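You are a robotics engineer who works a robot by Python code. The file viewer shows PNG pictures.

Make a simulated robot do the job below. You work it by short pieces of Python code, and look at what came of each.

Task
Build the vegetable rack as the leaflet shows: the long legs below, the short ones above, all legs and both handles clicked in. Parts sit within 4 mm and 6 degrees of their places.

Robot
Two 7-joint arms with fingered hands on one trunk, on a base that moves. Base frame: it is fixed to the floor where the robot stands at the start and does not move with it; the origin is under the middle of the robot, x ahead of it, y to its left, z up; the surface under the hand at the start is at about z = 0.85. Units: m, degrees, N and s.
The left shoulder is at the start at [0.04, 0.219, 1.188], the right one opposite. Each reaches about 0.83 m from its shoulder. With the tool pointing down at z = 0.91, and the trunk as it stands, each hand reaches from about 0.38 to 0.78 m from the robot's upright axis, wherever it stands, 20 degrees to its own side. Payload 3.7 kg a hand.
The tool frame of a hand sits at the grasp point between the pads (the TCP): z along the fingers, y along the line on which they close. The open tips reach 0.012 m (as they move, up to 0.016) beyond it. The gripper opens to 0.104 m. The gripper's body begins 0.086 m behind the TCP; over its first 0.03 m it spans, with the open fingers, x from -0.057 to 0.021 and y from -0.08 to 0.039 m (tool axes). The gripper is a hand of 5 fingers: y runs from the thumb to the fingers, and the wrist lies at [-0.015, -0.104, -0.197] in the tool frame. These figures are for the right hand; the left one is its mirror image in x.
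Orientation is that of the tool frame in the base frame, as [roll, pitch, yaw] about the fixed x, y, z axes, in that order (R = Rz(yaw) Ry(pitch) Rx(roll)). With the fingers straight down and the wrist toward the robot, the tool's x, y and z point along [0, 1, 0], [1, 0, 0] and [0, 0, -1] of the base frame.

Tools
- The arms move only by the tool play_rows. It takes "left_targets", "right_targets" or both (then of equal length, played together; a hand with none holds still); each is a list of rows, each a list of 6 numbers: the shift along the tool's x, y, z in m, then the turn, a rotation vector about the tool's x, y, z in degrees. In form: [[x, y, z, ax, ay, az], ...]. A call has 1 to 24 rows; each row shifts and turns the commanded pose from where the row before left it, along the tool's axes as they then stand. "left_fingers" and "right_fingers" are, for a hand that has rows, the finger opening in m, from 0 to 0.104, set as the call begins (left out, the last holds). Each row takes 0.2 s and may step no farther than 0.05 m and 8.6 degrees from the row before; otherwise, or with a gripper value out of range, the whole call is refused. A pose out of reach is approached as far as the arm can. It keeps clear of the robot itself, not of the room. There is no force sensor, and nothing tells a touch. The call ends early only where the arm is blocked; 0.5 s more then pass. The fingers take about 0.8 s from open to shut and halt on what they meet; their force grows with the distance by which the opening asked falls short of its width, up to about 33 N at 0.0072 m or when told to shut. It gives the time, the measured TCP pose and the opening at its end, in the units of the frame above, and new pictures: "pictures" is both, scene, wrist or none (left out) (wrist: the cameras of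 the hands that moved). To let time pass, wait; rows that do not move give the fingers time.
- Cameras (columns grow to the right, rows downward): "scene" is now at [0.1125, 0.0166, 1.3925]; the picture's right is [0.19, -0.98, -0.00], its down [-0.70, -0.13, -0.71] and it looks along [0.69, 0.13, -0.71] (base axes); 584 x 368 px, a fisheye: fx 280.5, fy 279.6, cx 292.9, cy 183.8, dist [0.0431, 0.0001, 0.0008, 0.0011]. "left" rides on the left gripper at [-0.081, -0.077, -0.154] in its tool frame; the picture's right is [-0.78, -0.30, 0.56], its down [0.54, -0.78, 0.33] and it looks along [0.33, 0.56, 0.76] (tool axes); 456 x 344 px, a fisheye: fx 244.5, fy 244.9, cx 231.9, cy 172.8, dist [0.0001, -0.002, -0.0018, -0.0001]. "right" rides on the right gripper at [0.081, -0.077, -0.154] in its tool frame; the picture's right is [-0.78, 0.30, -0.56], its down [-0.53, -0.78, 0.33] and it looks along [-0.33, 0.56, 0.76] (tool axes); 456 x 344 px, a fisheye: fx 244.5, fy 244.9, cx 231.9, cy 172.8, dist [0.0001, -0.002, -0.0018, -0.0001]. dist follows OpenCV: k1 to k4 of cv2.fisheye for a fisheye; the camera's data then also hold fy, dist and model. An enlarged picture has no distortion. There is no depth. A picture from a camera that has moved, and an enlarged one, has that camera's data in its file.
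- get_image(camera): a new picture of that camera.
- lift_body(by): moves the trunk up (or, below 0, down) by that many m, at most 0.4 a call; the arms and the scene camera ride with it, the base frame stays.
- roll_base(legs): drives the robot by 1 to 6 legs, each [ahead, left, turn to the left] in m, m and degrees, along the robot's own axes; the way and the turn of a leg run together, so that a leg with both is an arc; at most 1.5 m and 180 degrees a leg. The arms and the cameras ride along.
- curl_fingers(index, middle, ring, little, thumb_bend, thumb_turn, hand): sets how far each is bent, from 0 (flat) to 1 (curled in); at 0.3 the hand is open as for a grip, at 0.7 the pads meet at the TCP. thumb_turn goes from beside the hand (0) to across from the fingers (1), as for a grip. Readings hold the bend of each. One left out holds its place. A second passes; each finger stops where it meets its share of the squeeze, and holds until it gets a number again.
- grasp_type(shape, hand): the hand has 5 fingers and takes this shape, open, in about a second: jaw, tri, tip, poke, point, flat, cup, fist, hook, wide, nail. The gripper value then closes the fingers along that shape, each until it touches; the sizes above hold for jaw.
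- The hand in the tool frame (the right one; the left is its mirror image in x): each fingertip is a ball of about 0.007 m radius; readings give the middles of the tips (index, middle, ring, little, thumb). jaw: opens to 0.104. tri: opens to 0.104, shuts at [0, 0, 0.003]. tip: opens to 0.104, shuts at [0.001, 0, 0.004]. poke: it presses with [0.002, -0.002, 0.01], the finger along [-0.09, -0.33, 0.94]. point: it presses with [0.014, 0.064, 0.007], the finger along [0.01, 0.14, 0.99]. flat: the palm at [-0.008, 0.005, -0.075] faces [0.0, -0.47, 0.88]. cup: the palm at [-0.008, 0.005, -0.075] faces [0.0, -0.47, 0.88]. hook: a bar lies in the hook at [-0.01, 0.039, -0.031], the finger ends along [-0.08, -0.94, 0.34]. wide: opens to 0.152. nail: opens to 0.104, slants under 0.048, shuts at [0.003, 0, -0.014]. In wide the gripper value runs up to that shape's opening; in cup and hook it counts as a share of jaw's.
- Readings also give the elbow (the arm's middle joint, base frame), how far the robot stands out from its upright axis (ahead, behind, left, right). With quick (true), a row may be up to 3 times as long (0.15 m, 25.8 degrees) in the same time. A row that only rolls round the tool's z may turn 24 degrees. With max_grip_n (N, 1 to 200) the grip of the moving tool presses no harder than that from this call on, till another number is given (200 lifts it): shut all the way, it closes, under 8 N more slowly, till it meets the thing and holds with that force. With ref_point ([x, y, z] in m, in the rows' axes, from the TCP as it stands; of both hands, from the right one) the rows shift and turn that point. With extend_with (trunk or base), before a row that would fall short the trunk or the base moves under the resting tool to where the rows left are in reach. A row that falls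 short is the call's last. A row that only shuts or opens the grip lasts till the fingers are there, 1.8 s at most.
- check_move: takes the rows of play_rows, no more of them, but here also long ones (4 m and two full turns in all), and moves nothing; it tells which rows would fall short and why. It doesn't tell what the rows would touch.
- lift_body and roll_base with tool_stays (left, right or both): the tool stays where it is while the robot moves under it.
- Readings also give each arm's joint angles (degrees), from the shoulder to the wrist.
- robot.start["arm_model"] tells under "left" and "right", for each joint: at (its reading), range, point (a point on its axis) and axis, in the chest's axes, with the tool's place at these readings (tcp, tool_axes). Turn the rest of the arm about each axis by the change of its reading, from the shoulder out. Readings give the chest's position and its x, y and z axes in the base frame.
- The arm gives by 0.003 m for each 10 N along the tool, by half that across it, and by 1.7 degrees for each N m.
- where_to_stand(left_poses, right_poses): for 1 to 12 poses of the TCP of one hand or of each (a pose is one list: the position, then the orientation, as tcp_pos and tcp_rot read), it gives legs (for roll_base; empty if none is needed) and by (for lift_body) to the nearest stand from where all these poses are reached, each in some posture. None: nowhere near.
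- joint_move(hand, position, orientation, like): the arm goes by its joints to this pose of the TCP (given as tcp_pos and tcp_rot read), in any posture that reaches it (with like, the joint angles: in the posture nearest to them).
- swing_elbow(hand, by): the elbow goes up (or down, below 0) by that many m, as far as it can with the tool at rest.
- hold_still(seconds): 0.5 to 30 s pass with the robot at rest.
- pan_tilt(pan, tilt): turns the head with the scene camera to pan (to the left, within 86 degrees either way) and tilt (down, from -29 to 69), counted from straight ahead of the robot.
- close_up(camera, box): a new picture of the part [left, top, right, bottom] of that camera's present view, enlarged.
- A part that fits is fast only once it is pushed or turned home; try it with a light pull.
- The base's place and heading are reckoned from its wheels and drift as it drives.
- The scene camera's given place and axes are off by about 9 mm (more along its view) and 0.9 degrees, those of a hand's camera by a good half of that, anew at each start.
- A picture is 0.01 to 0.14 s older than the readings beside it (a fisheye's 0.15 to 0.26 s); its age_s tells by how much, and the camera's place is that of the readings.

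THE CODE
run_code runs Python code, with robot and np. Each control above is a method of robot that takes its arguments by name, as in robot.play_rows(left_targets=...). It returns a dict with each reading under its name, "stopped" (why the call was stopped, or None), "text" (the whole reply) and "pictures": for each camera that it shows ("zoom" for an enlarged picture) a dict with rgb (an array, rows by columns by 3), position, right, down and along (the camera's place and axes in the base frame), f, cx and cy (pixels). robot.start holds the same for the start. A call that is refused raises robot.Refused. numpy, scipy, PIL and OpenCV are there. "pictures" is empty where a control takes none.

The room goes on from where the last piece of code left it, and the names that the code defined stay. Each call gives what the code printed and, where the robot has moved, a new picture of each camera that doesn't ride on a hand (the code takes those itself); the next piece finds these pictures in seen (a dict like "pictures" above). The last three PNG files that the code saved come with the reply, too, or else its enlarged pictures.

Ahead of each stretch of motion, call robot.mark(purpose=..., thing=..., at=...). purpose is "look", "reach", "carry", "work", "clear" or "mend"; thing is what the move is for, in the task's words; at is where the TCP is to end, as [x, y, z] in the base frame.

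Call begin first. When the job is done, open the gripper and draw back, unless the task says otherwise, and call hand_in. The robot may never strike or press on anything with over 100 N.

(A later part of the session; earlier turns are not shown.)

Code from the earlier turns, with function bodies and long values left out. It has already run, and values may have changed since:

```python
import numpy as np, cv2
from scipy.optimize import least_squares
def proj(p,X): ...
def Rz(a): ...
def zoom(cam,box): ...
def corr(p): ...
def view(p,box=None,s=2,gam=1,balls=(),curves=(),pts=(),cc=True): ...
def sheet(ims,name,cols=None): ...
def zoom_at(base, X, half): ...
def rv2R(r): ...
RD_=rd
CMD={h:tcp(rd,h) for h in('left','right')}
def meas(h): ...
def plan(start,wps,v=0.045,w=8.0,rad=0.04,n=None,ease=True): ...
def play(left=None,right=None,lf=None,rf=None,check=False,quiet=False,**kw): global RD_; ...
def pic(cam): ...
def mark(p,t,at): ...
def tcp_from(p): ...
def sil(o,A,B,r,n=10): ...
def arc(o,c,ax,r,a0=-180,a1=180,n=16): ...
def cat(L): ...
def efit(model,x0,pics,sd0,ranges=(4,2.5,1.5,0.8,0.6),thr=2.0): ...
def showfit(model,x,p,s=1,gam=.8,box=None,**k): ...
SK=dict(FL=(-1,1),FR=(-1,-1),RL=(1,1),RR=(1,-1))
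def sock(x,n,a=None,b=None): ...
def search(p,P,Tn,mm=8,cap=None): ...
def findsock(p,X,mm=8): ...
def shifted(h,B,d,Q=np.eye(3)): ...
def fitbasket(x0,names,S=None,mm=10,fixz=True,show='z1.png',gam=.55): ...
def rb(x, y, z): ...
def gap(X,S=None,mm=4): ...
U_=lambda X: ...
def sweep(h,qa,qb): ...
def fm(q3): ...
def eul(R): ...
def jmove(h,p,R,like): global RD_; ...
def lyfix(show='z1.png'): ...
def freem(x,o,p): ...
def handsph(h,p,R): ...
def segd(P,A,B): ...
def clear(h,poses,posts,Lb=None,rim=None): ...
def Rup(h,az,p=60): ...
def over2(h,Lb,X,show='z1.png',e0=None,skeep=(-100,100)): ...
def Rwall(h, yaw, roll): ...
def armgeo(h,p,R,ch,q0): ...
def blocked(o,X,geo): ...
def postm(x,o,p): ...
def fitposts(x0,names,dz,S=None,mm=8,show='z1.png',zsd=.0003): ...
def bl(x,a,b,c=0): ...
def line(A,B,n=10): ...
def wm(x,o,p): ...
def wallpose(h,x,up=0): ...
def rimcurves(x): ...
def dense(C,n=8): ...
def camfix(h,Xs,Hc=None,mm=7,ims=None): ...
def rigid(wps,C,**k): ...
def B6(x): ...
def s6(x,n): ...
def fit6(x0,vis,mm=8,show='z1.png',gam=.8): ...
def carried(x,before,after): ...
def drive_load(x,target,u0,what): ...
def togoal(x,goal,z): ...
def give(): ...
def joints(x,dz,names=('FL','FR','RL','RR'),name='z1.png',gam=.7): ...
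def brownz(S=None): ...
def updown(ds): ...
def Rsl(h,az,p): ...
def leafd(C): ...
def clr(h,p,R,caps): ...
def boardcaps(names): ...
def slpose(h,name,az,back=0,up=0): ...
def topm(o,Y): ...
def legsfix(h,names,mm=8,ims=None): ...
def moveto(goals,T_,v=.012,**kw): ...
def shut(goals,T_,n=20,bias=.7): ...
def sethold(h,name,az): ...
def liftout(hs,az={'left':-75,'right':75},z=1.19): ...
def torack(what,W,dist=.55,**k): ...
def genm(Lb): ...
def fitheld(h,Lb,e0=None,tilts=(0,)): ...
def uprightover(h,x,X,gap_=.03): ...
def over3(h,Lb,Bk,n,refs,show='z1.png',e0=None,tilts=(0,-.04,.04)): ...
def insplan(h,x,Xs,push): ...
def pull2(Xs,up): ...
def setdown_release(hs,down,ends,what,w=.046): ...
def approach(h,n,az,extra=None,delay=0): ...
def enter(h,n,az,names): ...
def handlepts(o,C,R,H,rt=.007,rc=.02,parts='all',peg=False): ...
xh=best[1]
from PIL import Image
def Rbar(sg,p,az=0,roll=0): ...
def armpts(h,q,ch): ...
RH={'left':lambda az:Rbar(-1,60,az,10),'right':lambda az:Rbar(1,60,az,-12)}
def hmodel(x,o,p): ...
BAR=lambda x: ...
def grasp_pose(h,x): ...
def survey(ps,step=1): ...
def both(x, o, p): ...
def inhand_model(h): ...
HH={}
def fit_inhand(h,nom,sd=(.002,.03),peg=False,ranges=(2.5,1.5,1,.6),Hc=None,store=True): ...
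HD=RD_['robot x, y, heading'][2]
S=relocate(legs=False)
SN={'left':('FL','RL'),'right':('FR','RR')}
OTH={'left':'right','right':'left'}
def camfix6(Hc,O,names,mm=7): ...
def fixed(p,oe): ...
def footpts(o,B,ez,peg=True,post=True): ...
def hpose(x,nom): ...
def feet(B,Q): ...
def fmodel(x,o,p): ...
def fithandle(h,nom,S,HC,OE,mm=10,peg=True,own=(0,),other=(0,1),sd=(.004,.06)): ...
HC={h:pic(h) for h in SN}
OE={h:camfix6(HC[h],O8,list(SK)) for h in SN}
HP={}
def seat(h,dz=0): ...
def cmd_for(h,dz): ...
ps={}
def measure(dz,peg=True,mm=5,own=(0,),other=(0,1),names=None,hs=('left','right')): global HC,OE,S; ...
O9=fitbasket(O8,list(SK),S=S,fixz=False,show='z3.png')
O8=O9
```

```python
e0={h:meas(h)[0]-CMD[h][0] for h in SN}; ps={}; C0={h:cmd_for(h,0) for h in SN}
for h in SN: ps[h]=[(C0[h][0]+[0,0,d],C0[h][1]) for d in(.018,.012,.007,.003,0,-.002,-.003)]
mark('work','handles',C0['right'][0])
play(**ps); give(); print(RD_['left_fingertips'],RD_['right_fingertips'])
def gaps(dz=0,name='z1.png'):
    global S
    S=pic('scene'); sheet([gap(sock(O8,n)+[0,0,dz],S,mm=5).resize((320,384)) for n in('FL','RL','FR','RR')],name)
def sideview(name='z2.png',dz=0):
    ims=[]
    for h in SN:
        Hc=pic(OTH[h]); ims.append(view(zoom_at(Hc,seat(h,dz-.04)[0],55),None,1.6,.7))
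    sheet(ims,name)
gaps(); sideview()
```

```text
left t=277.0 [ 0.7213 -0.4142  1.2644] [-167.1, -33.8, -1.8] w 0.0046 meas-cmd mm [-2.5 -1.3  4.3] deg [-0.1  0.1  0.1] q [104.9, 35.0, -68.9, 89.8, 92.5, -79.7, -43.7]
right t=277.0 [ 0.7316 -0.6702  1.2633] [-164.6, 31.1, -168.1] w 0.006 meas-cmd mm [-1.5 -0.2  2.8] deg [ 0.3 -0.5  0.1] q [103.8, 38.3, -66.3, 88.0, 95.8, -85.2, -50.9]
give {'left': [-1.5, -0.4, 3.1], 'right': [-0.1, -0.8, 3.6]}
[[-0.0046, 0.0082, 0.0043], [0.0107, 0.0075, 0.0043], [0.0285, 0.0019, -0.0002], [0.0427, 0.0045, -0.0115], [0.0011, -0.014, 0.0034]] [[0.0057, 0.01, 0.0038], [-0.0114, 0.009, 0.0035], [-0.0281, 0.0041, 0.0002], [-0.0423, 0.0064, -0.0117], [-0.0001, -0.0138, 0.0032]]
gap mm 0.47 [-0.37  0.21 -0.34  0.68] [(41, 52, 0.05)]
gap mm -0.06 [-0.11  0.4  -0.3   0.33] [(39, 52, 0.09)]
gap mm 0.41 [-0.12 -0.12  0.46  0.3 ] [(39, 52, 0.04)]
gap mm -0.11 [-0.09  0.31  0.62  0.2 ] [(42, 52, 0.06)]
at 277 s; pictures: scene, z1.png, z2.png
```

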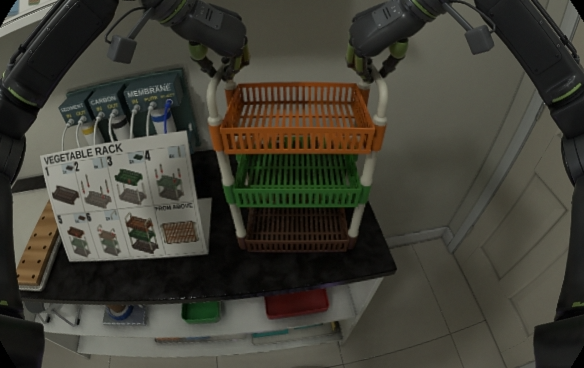

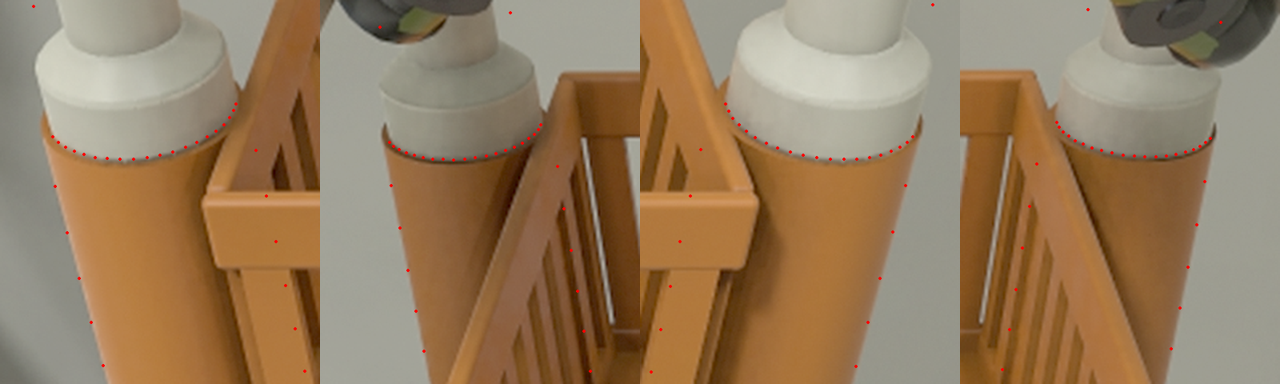

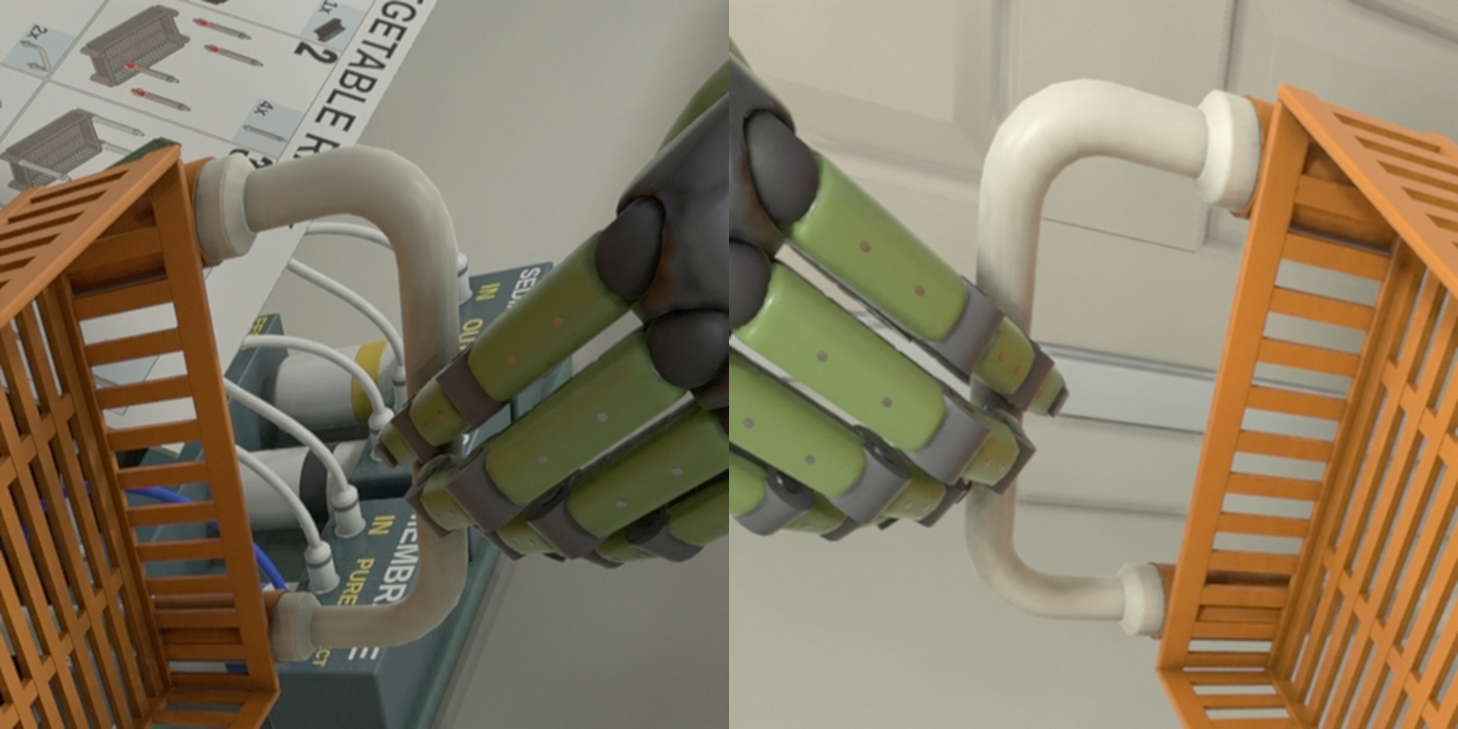

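```python
mark('work','handles',C0['right'][0])
play(**{h:[(C0[h][0]+[0,0,d],C0[h][1]) for d in(-.005,-.006,-.006)] for h in SN},quiet=True); give()
play(**{h:[(C0[h][0]+[0,0,d],C0[h][1]) for d in(-.002,.002,.005)] for h in SN}); give(); print(RD_['left_fingertips'],RD_['right_fingertips'])
gaps(.004); sideview(dz=.004)
```

```text
give {'left': [1.0, -1.4, 4.0], 'right': [1.5, 0.4, 3.7]}
left t=278.8 [ 0.7229 -0.4142  1.2687] [-167.2, -33.7, -1.7] w 0.0051 meas-cmd mm [-0.9 -1.3  0.6] deg [-0.2  0.2  0.1] q [105.4, 34.6, -68.5, 89.2, 92.9, -80.5, -43.8]
right t=278.8 [ 0.7329 -0.6697  1.2676] [-164.4, 30.9, -168.0] w 0.0073 meas-cmd mm [-0.2  0.3 -0.9] deg [ 0.1 -0.3  0.1] q [104.4, 37.9, -66.0, 87.1, 96.2, -86.1, -51.1]
give {'left': [0.1, -0.4, -0.6], 'right': [1.2, -0.3, -0.1]}
[[-0.0051, 0.0075, 0.0051], [0.0113, 0.0068, 0.0033], [0.0285, 0.0019, -0.0002], [0.0427, 0.0045, -0.0115], [0.0003, -0.0149, 0.0023]] [[0.0059, 0.0091, 0.0044], [-0.0114, 0.009, 0.0035], [-0.0281, 0.0041, 0.0002], [-0.0423, 0.0064, -0.0117], [0.0008, -0.0143, 0.003]]
gap mm 0.59 [ 0.65 -0.68  0.46 -0.09] [(40, 52, 0.05)]
gap mm -0.63 [ 0.92  0.23  0.56 -0.39] [(40, 52, 0.07)]
gap mm 0.58 [ 0.53 -0.19  0.79  0.39] [(35, 52, 0.03)]
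gap mm -0.99 [0.6  1.17 1.03 0.17] [(46, 52, 0.07)]
at 279 s; pictures: scene, z1.png, z2.png
```

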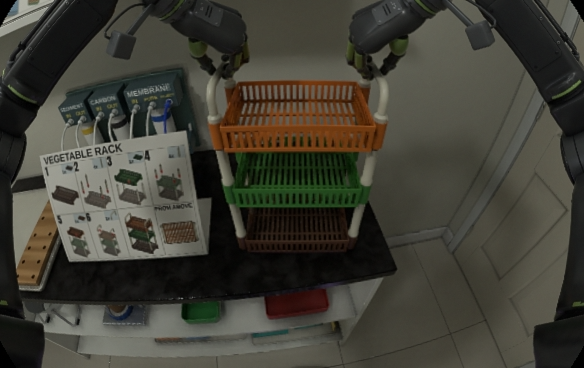

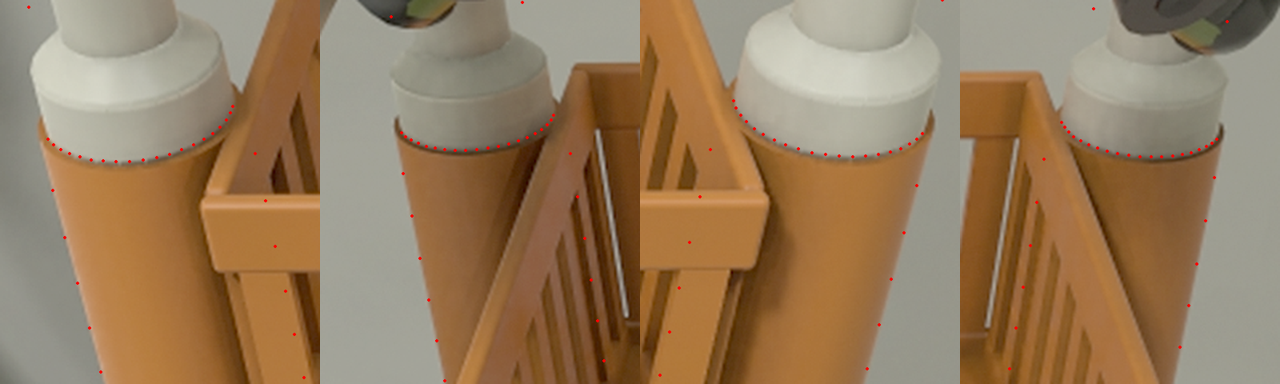

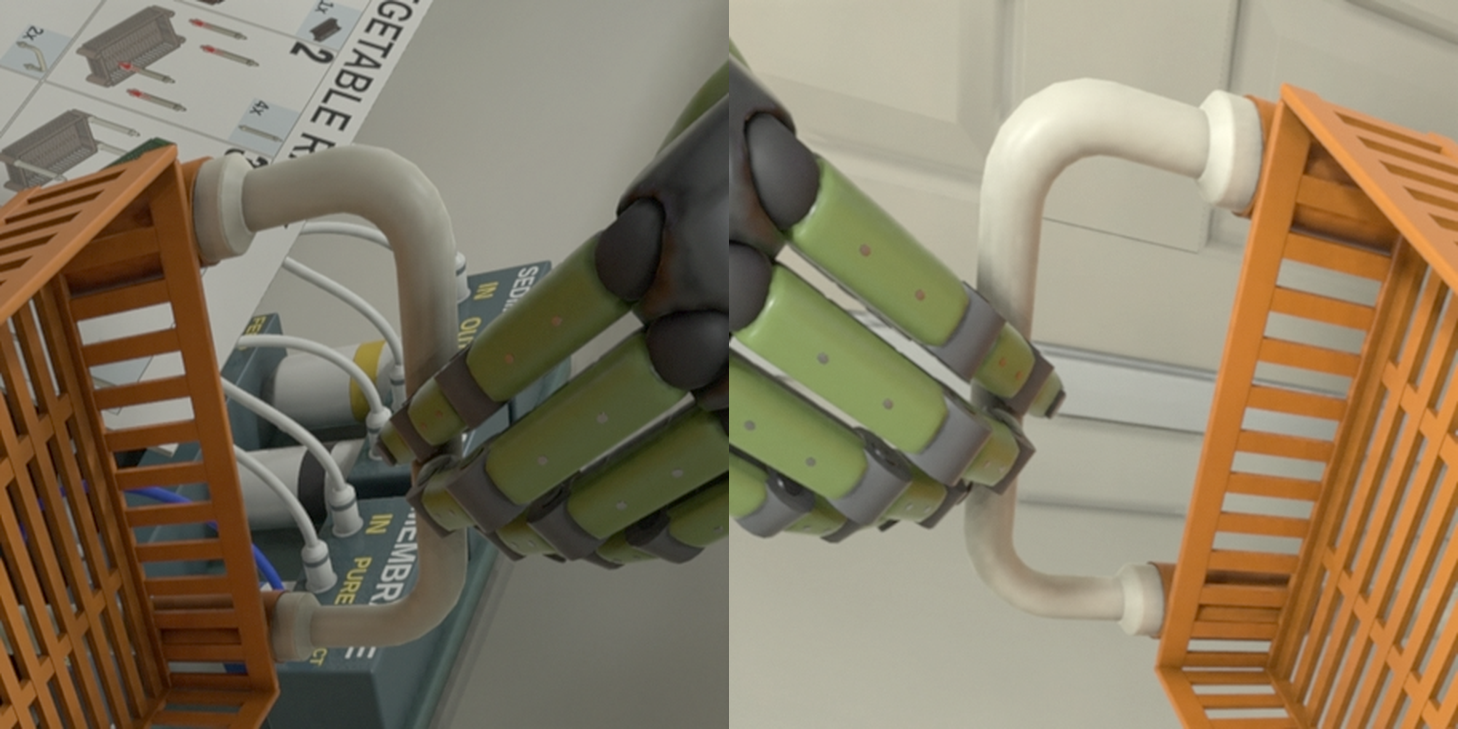

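```python
mark('work','handles',C0['right'][0])
play(**{h:[(C0[h][0]+[0,0,d],C0[h][1]) for d in(.002,-.002,-.006,-.009,-.0105)] for h in SN},lf=0.0,rf=0.0,max_grip_n=22); give(); print(RD_['left_fingertips'],RD_['right_fingertips'])
gaps(0); sideview()
```

```text
left t=280.0 [ 0.7231 -0.4141  1.2633] [-167.5, -34.7, -1.5] w 0.0017 meas-cmd mm [-0.7 -1.2 10.7] deg [-0.5 -0.7  0.2] q [104.2, 35.3, -68.5, 90.5, 91.6, -79.1, -43.4]
right t=280.0 [ 0.7322 -0.6699  1.2615] [-164.7, 31.8, -168.2] w 0.0051 meas-cmd mm [-0.9  0.1  8.5] deg [ 0.5 -1.2  0.1] q [103.2, 38.6, -65.9, 88.4, 95.2, -84.7, -50.9]
give {'left': [0.3, -0.3, 9.5], 'right': [0.5, -0.5, 9.3]}
[[-0.006, 0.0053, 0.0031], [0.0121, 0.0059, 0.0031], [0.0286, 0.0012, -0.0003], [0.0429, 0.0031, -0.0119], [0.0016, -0.0152, 0.0024]] [[0.0067, 0.0093, 0.0036], [-0.0119, 0.0089, 0.0033], [-0.0281, 0.0041, 0.0002], [-0.0423, 0.0064, -0.0117], [-0.0002, -0.0129, 0.0033]]
gap mm 0.43 [-0.28  0.26 -0.47  0.69] [(41, 52, 0.03)]
gap mm -0.29 [ 0.27  0.69 -0.05  0.4 ] [(40, 52, 0.07)]
gap mm 0.55 [-0.09 -0.68  0.18 -0.14] [(38, 52, 0.03)]
gap mm -0.56 [ 0.18  0.49  0.73 -0.07] [(40, 52, 0.06)]
at 280 s; pictures: scene, z1.png, z2.png
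```

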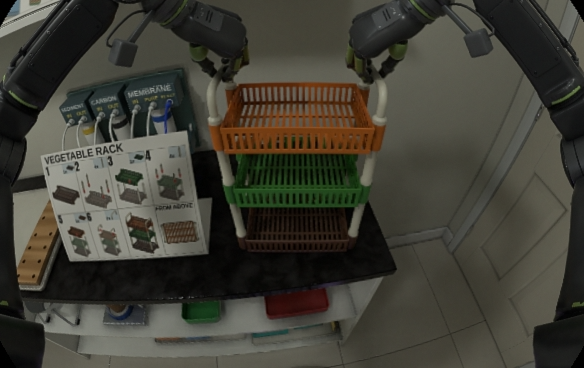

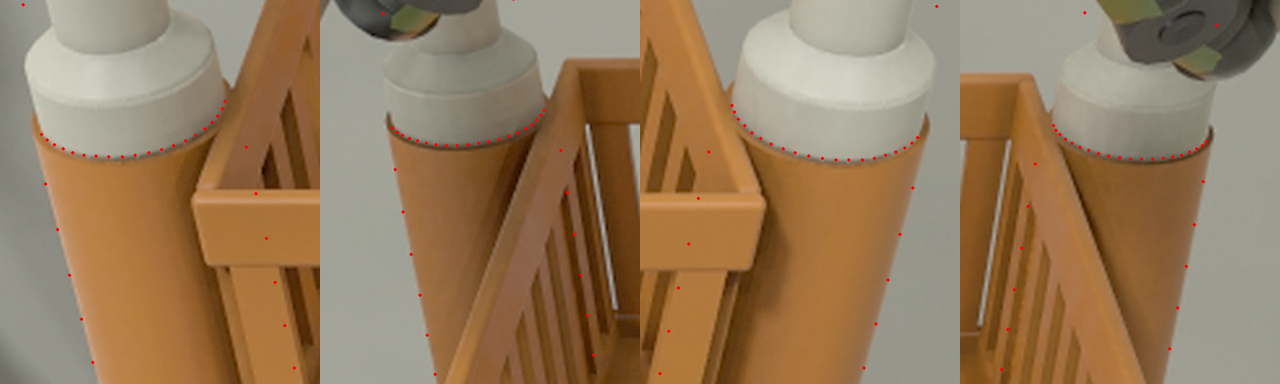

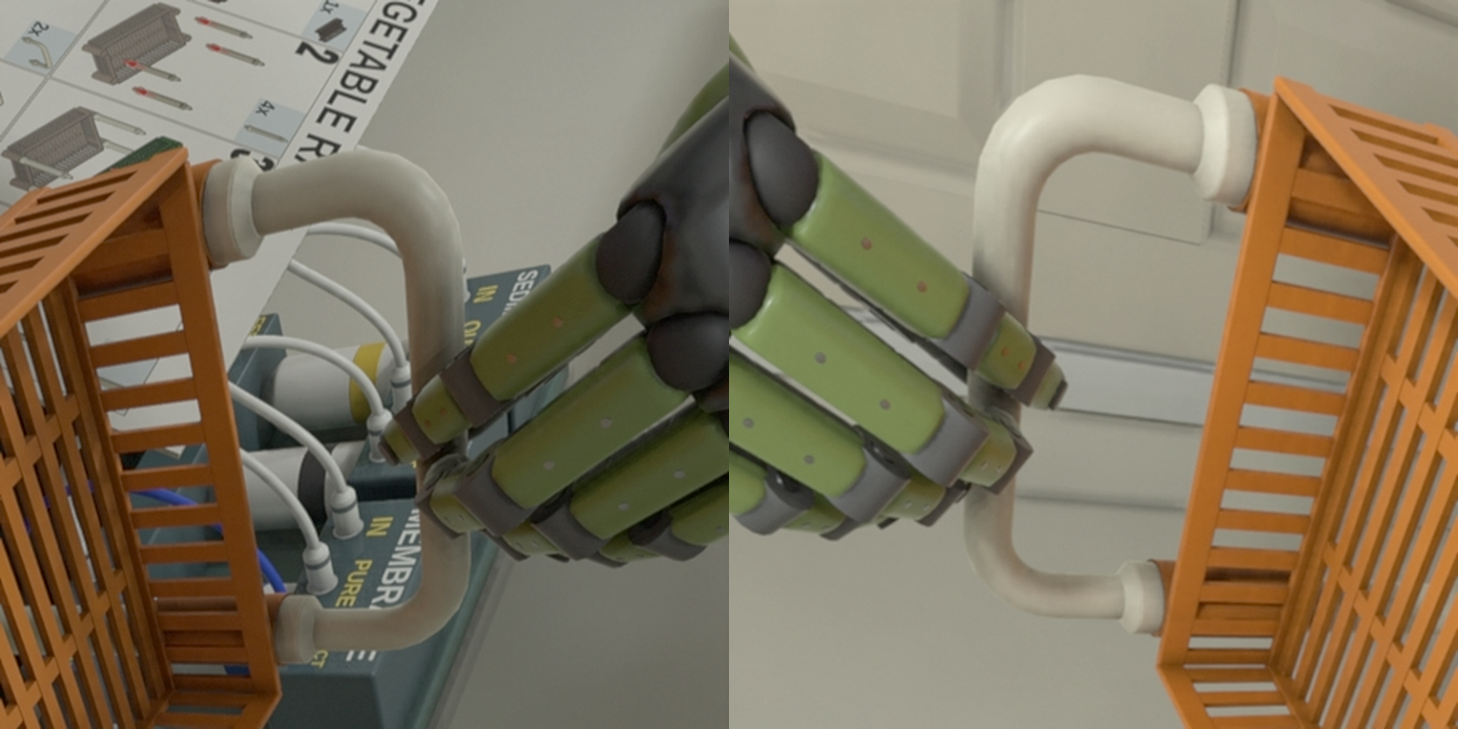

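```python
ps={}
for h,s in(('left',1),('right',-1)):
    p,R=C0[h]; p=p-[0,0,.002]
    ps[h]=[(p,R)]*3+plan((p,R),[(p-R[:,2]*.025+[0,0,.035],None,.022),(rb(.4,s*.2,1.34),RH[h](HD))],v=.04,rad=.03)
r=play(**ps,check=True)
assert 'every row is in reach' in r['text']
mark('clear','handles',ps['right'][-1][0])
play(**ps,lf=.06,rf=.06)
gaps(0)
Image.fromarray(np.clip(255*(np.asarray(zoom('scene',[175,35,415,275])['rgb'])/255.)**.7,0,255).astype(np.uint8)).resize((1000,1000),Image.LANCZOS).save('z2.png')
```

```text
12 rows: every row is in reach
left fingertips at the last pose, as now bent (base frame): [[0.563, -0.336, 1.334], [0.578, -0.337, 1.343], [0.59, -0.333, 1.355], [0.598, -0.337, 1.372], [0.568, -0.316, 1.342]]
right fingertips at the last pose, as now bent (base frame): [[0.584, -0.721, 1.33], [0.599, -0.718, 1.34], [0.612, -0.72, 1.352], [0.618, -0.714, 1.368], [0.591, -0.741, 1.339]]
left t=282.9 [ 0.5659 -0.3293  1.3396] [-168.2, -29.5, -2.4] w 0.0595 meas-cmd mm [-0.9 -1.6 -0.4] deg [ 0.3 -0.   0.2] q [115.1, 52.7, -57.9, 104.0, 113.3, -96.7, -37.5]
right t=282.9 [ 0.5918 -0.7283  1.3387] [-166.5, 29.7, -169.8] w 0.0598 meas-cmd mm [ 2.7 -1.2 -1.3] deg [ 0.3 -0.4  0.2] q [114.9, 51.4, -58.0, 103.5, 112.1, -97.5, -38.2]
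gap mm 0.39 [0.91 0.84 0.2  1.23] [(41, 52, 0.08)]
gap mm -0.12 [0.83 1.04 0.46 0.91] [(38, 52, 0.06)]
gap mm 0.42 [-0.26  0.13  0.07  0.55] [(36, 52, 0.03)]
gap mm -0.25 [0.13 0.6  0.49 0.35] [(38, 52, 0.05)]
at 283 s; pictures: scene, z1.png, z2.png
```

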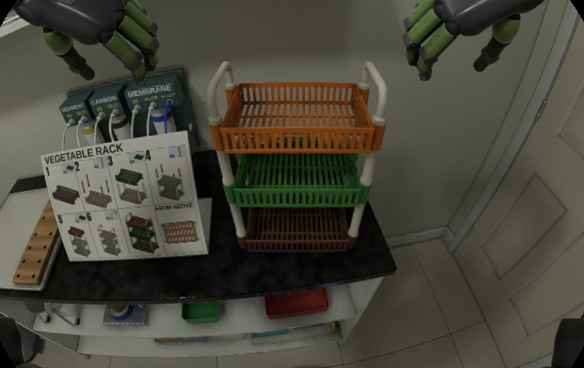

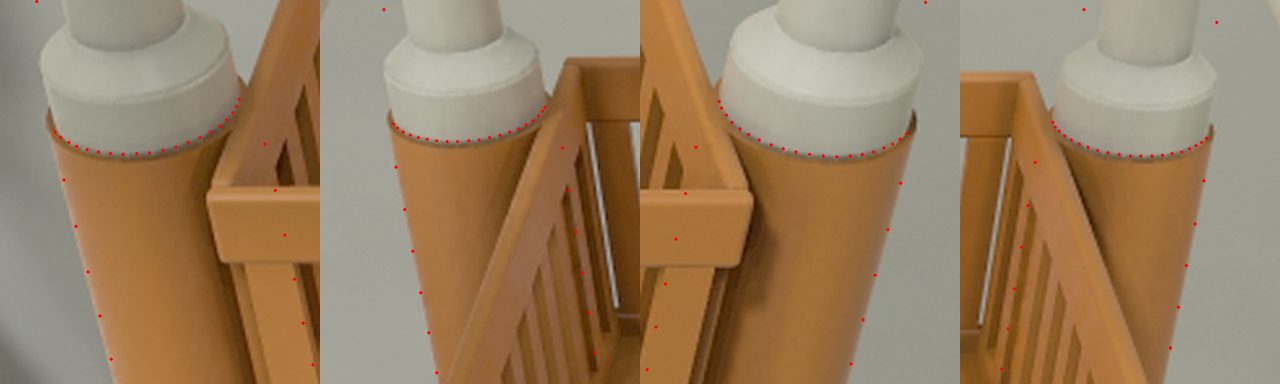

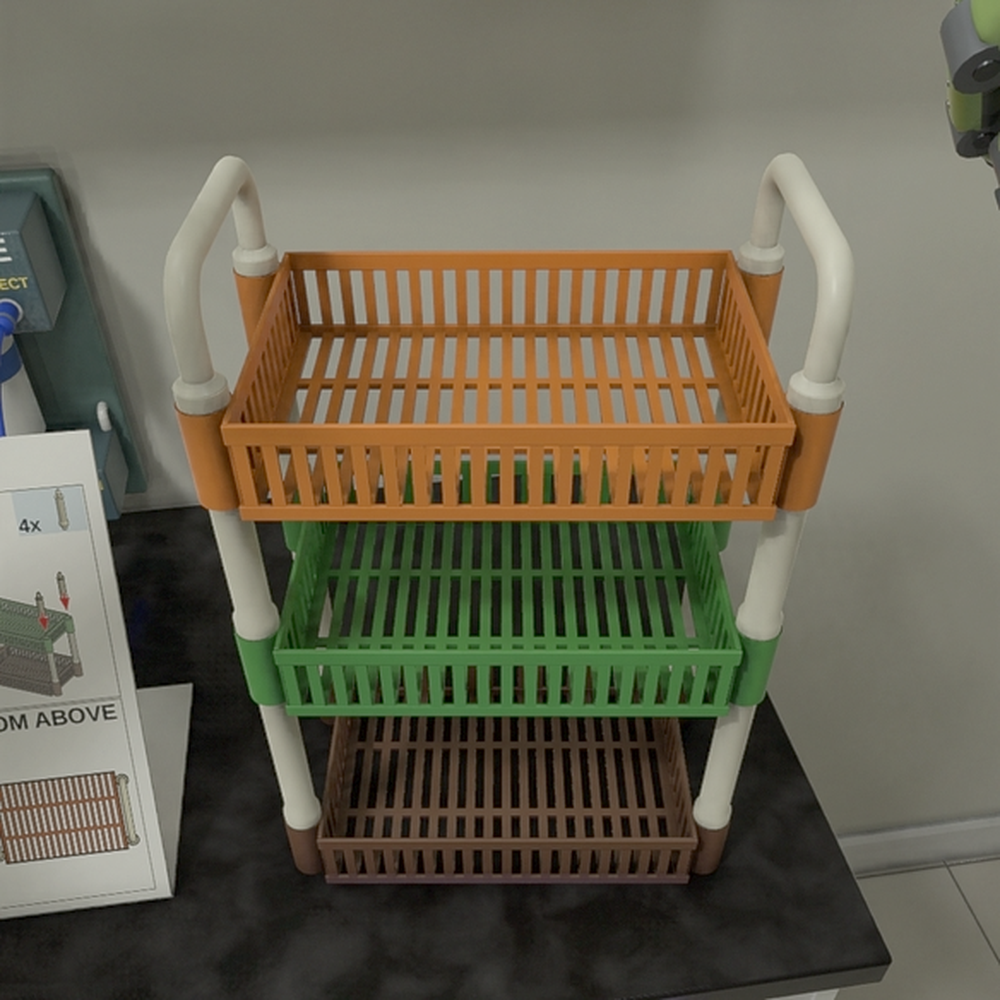

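```python
S=pic('scene'); ims=[]
for z in(1.0721,.9024):
    for n in('FL','FR'):
        X=sock(O8,n); X[2]=z; ims.append(gap(X,S,mm=5).resize((320,384)))
sheet(ims,'z1.png')
ims=[]
for h in SN:
    Hc=pic(h); ims.append(view(zoom_at(Hc,np.r_[O8[:2],1.13],105),None,1.6,.7))
sheet(ims,'z2.png')
```

```text
gap mm 0.30 [0.36 1.75 0.46 2.05] [(46, 52, 0.06)]
gap mm 0.38 [-0.71  1.36 -0.13  1.75] [(43, 52, 0.05)]
gap mm 0.42 [0.37 1.95 0.41 2.36] [(46, 52, 0.06)]
gap mm 0.23 [-0.46  3.26 -0.38  3.49] [(43, 52, 0.05)]
at 283 s; pictures: z1.png, z2.png
```

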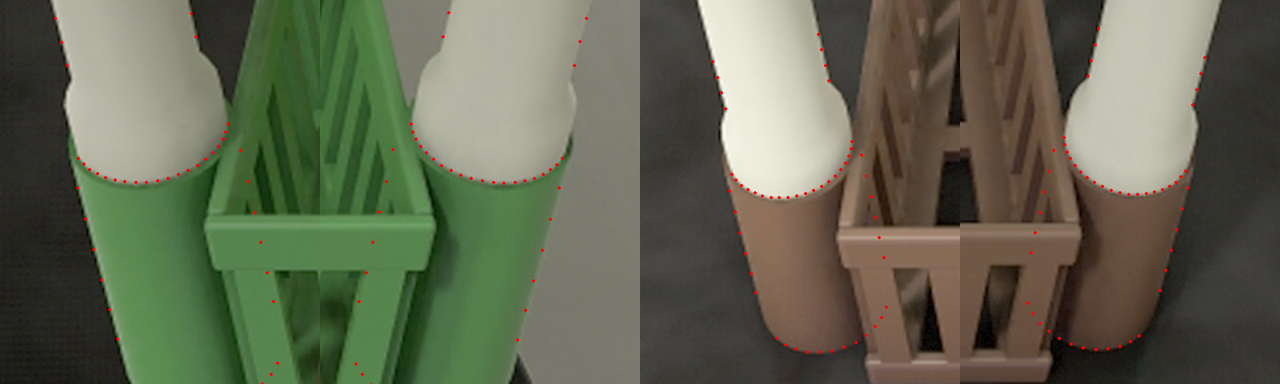

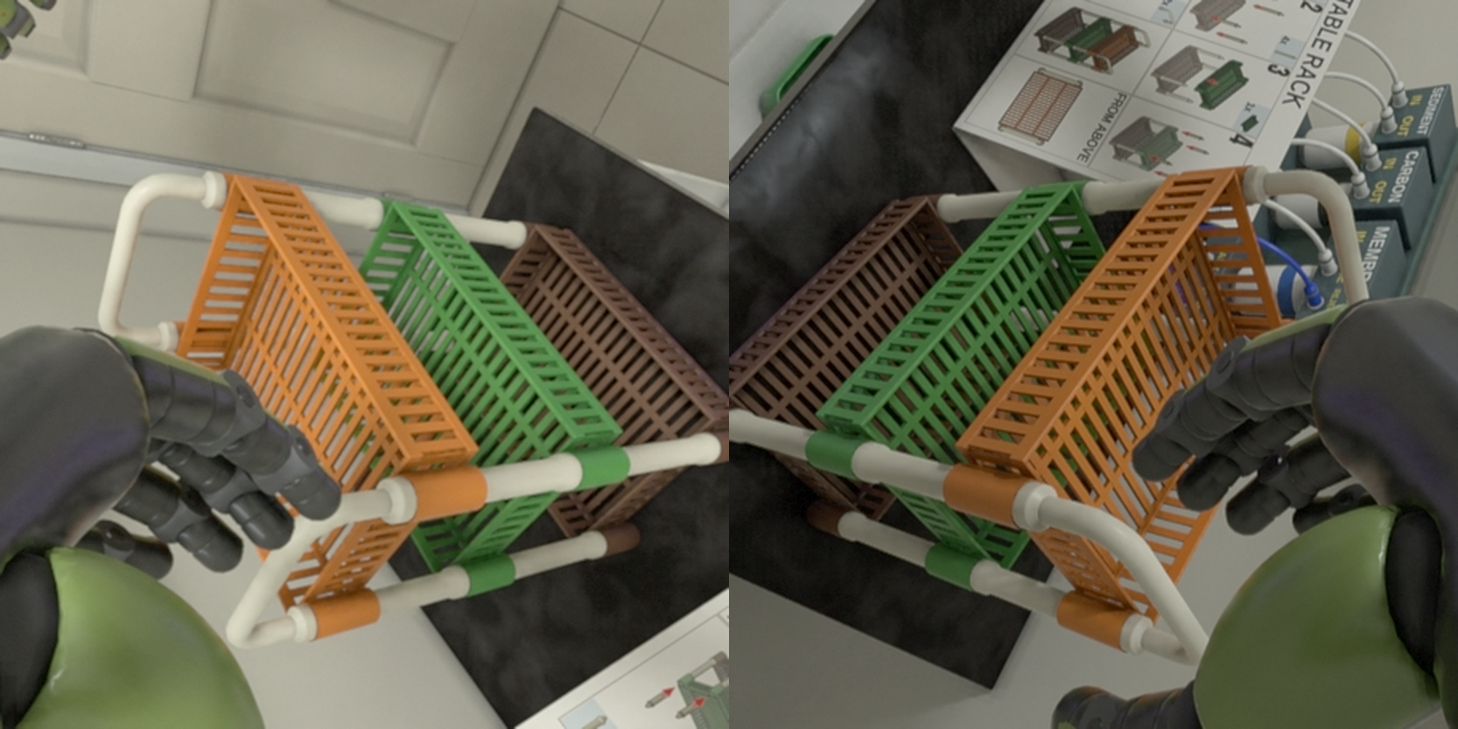

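Request:
hand_in()

```text
Handed in.
```

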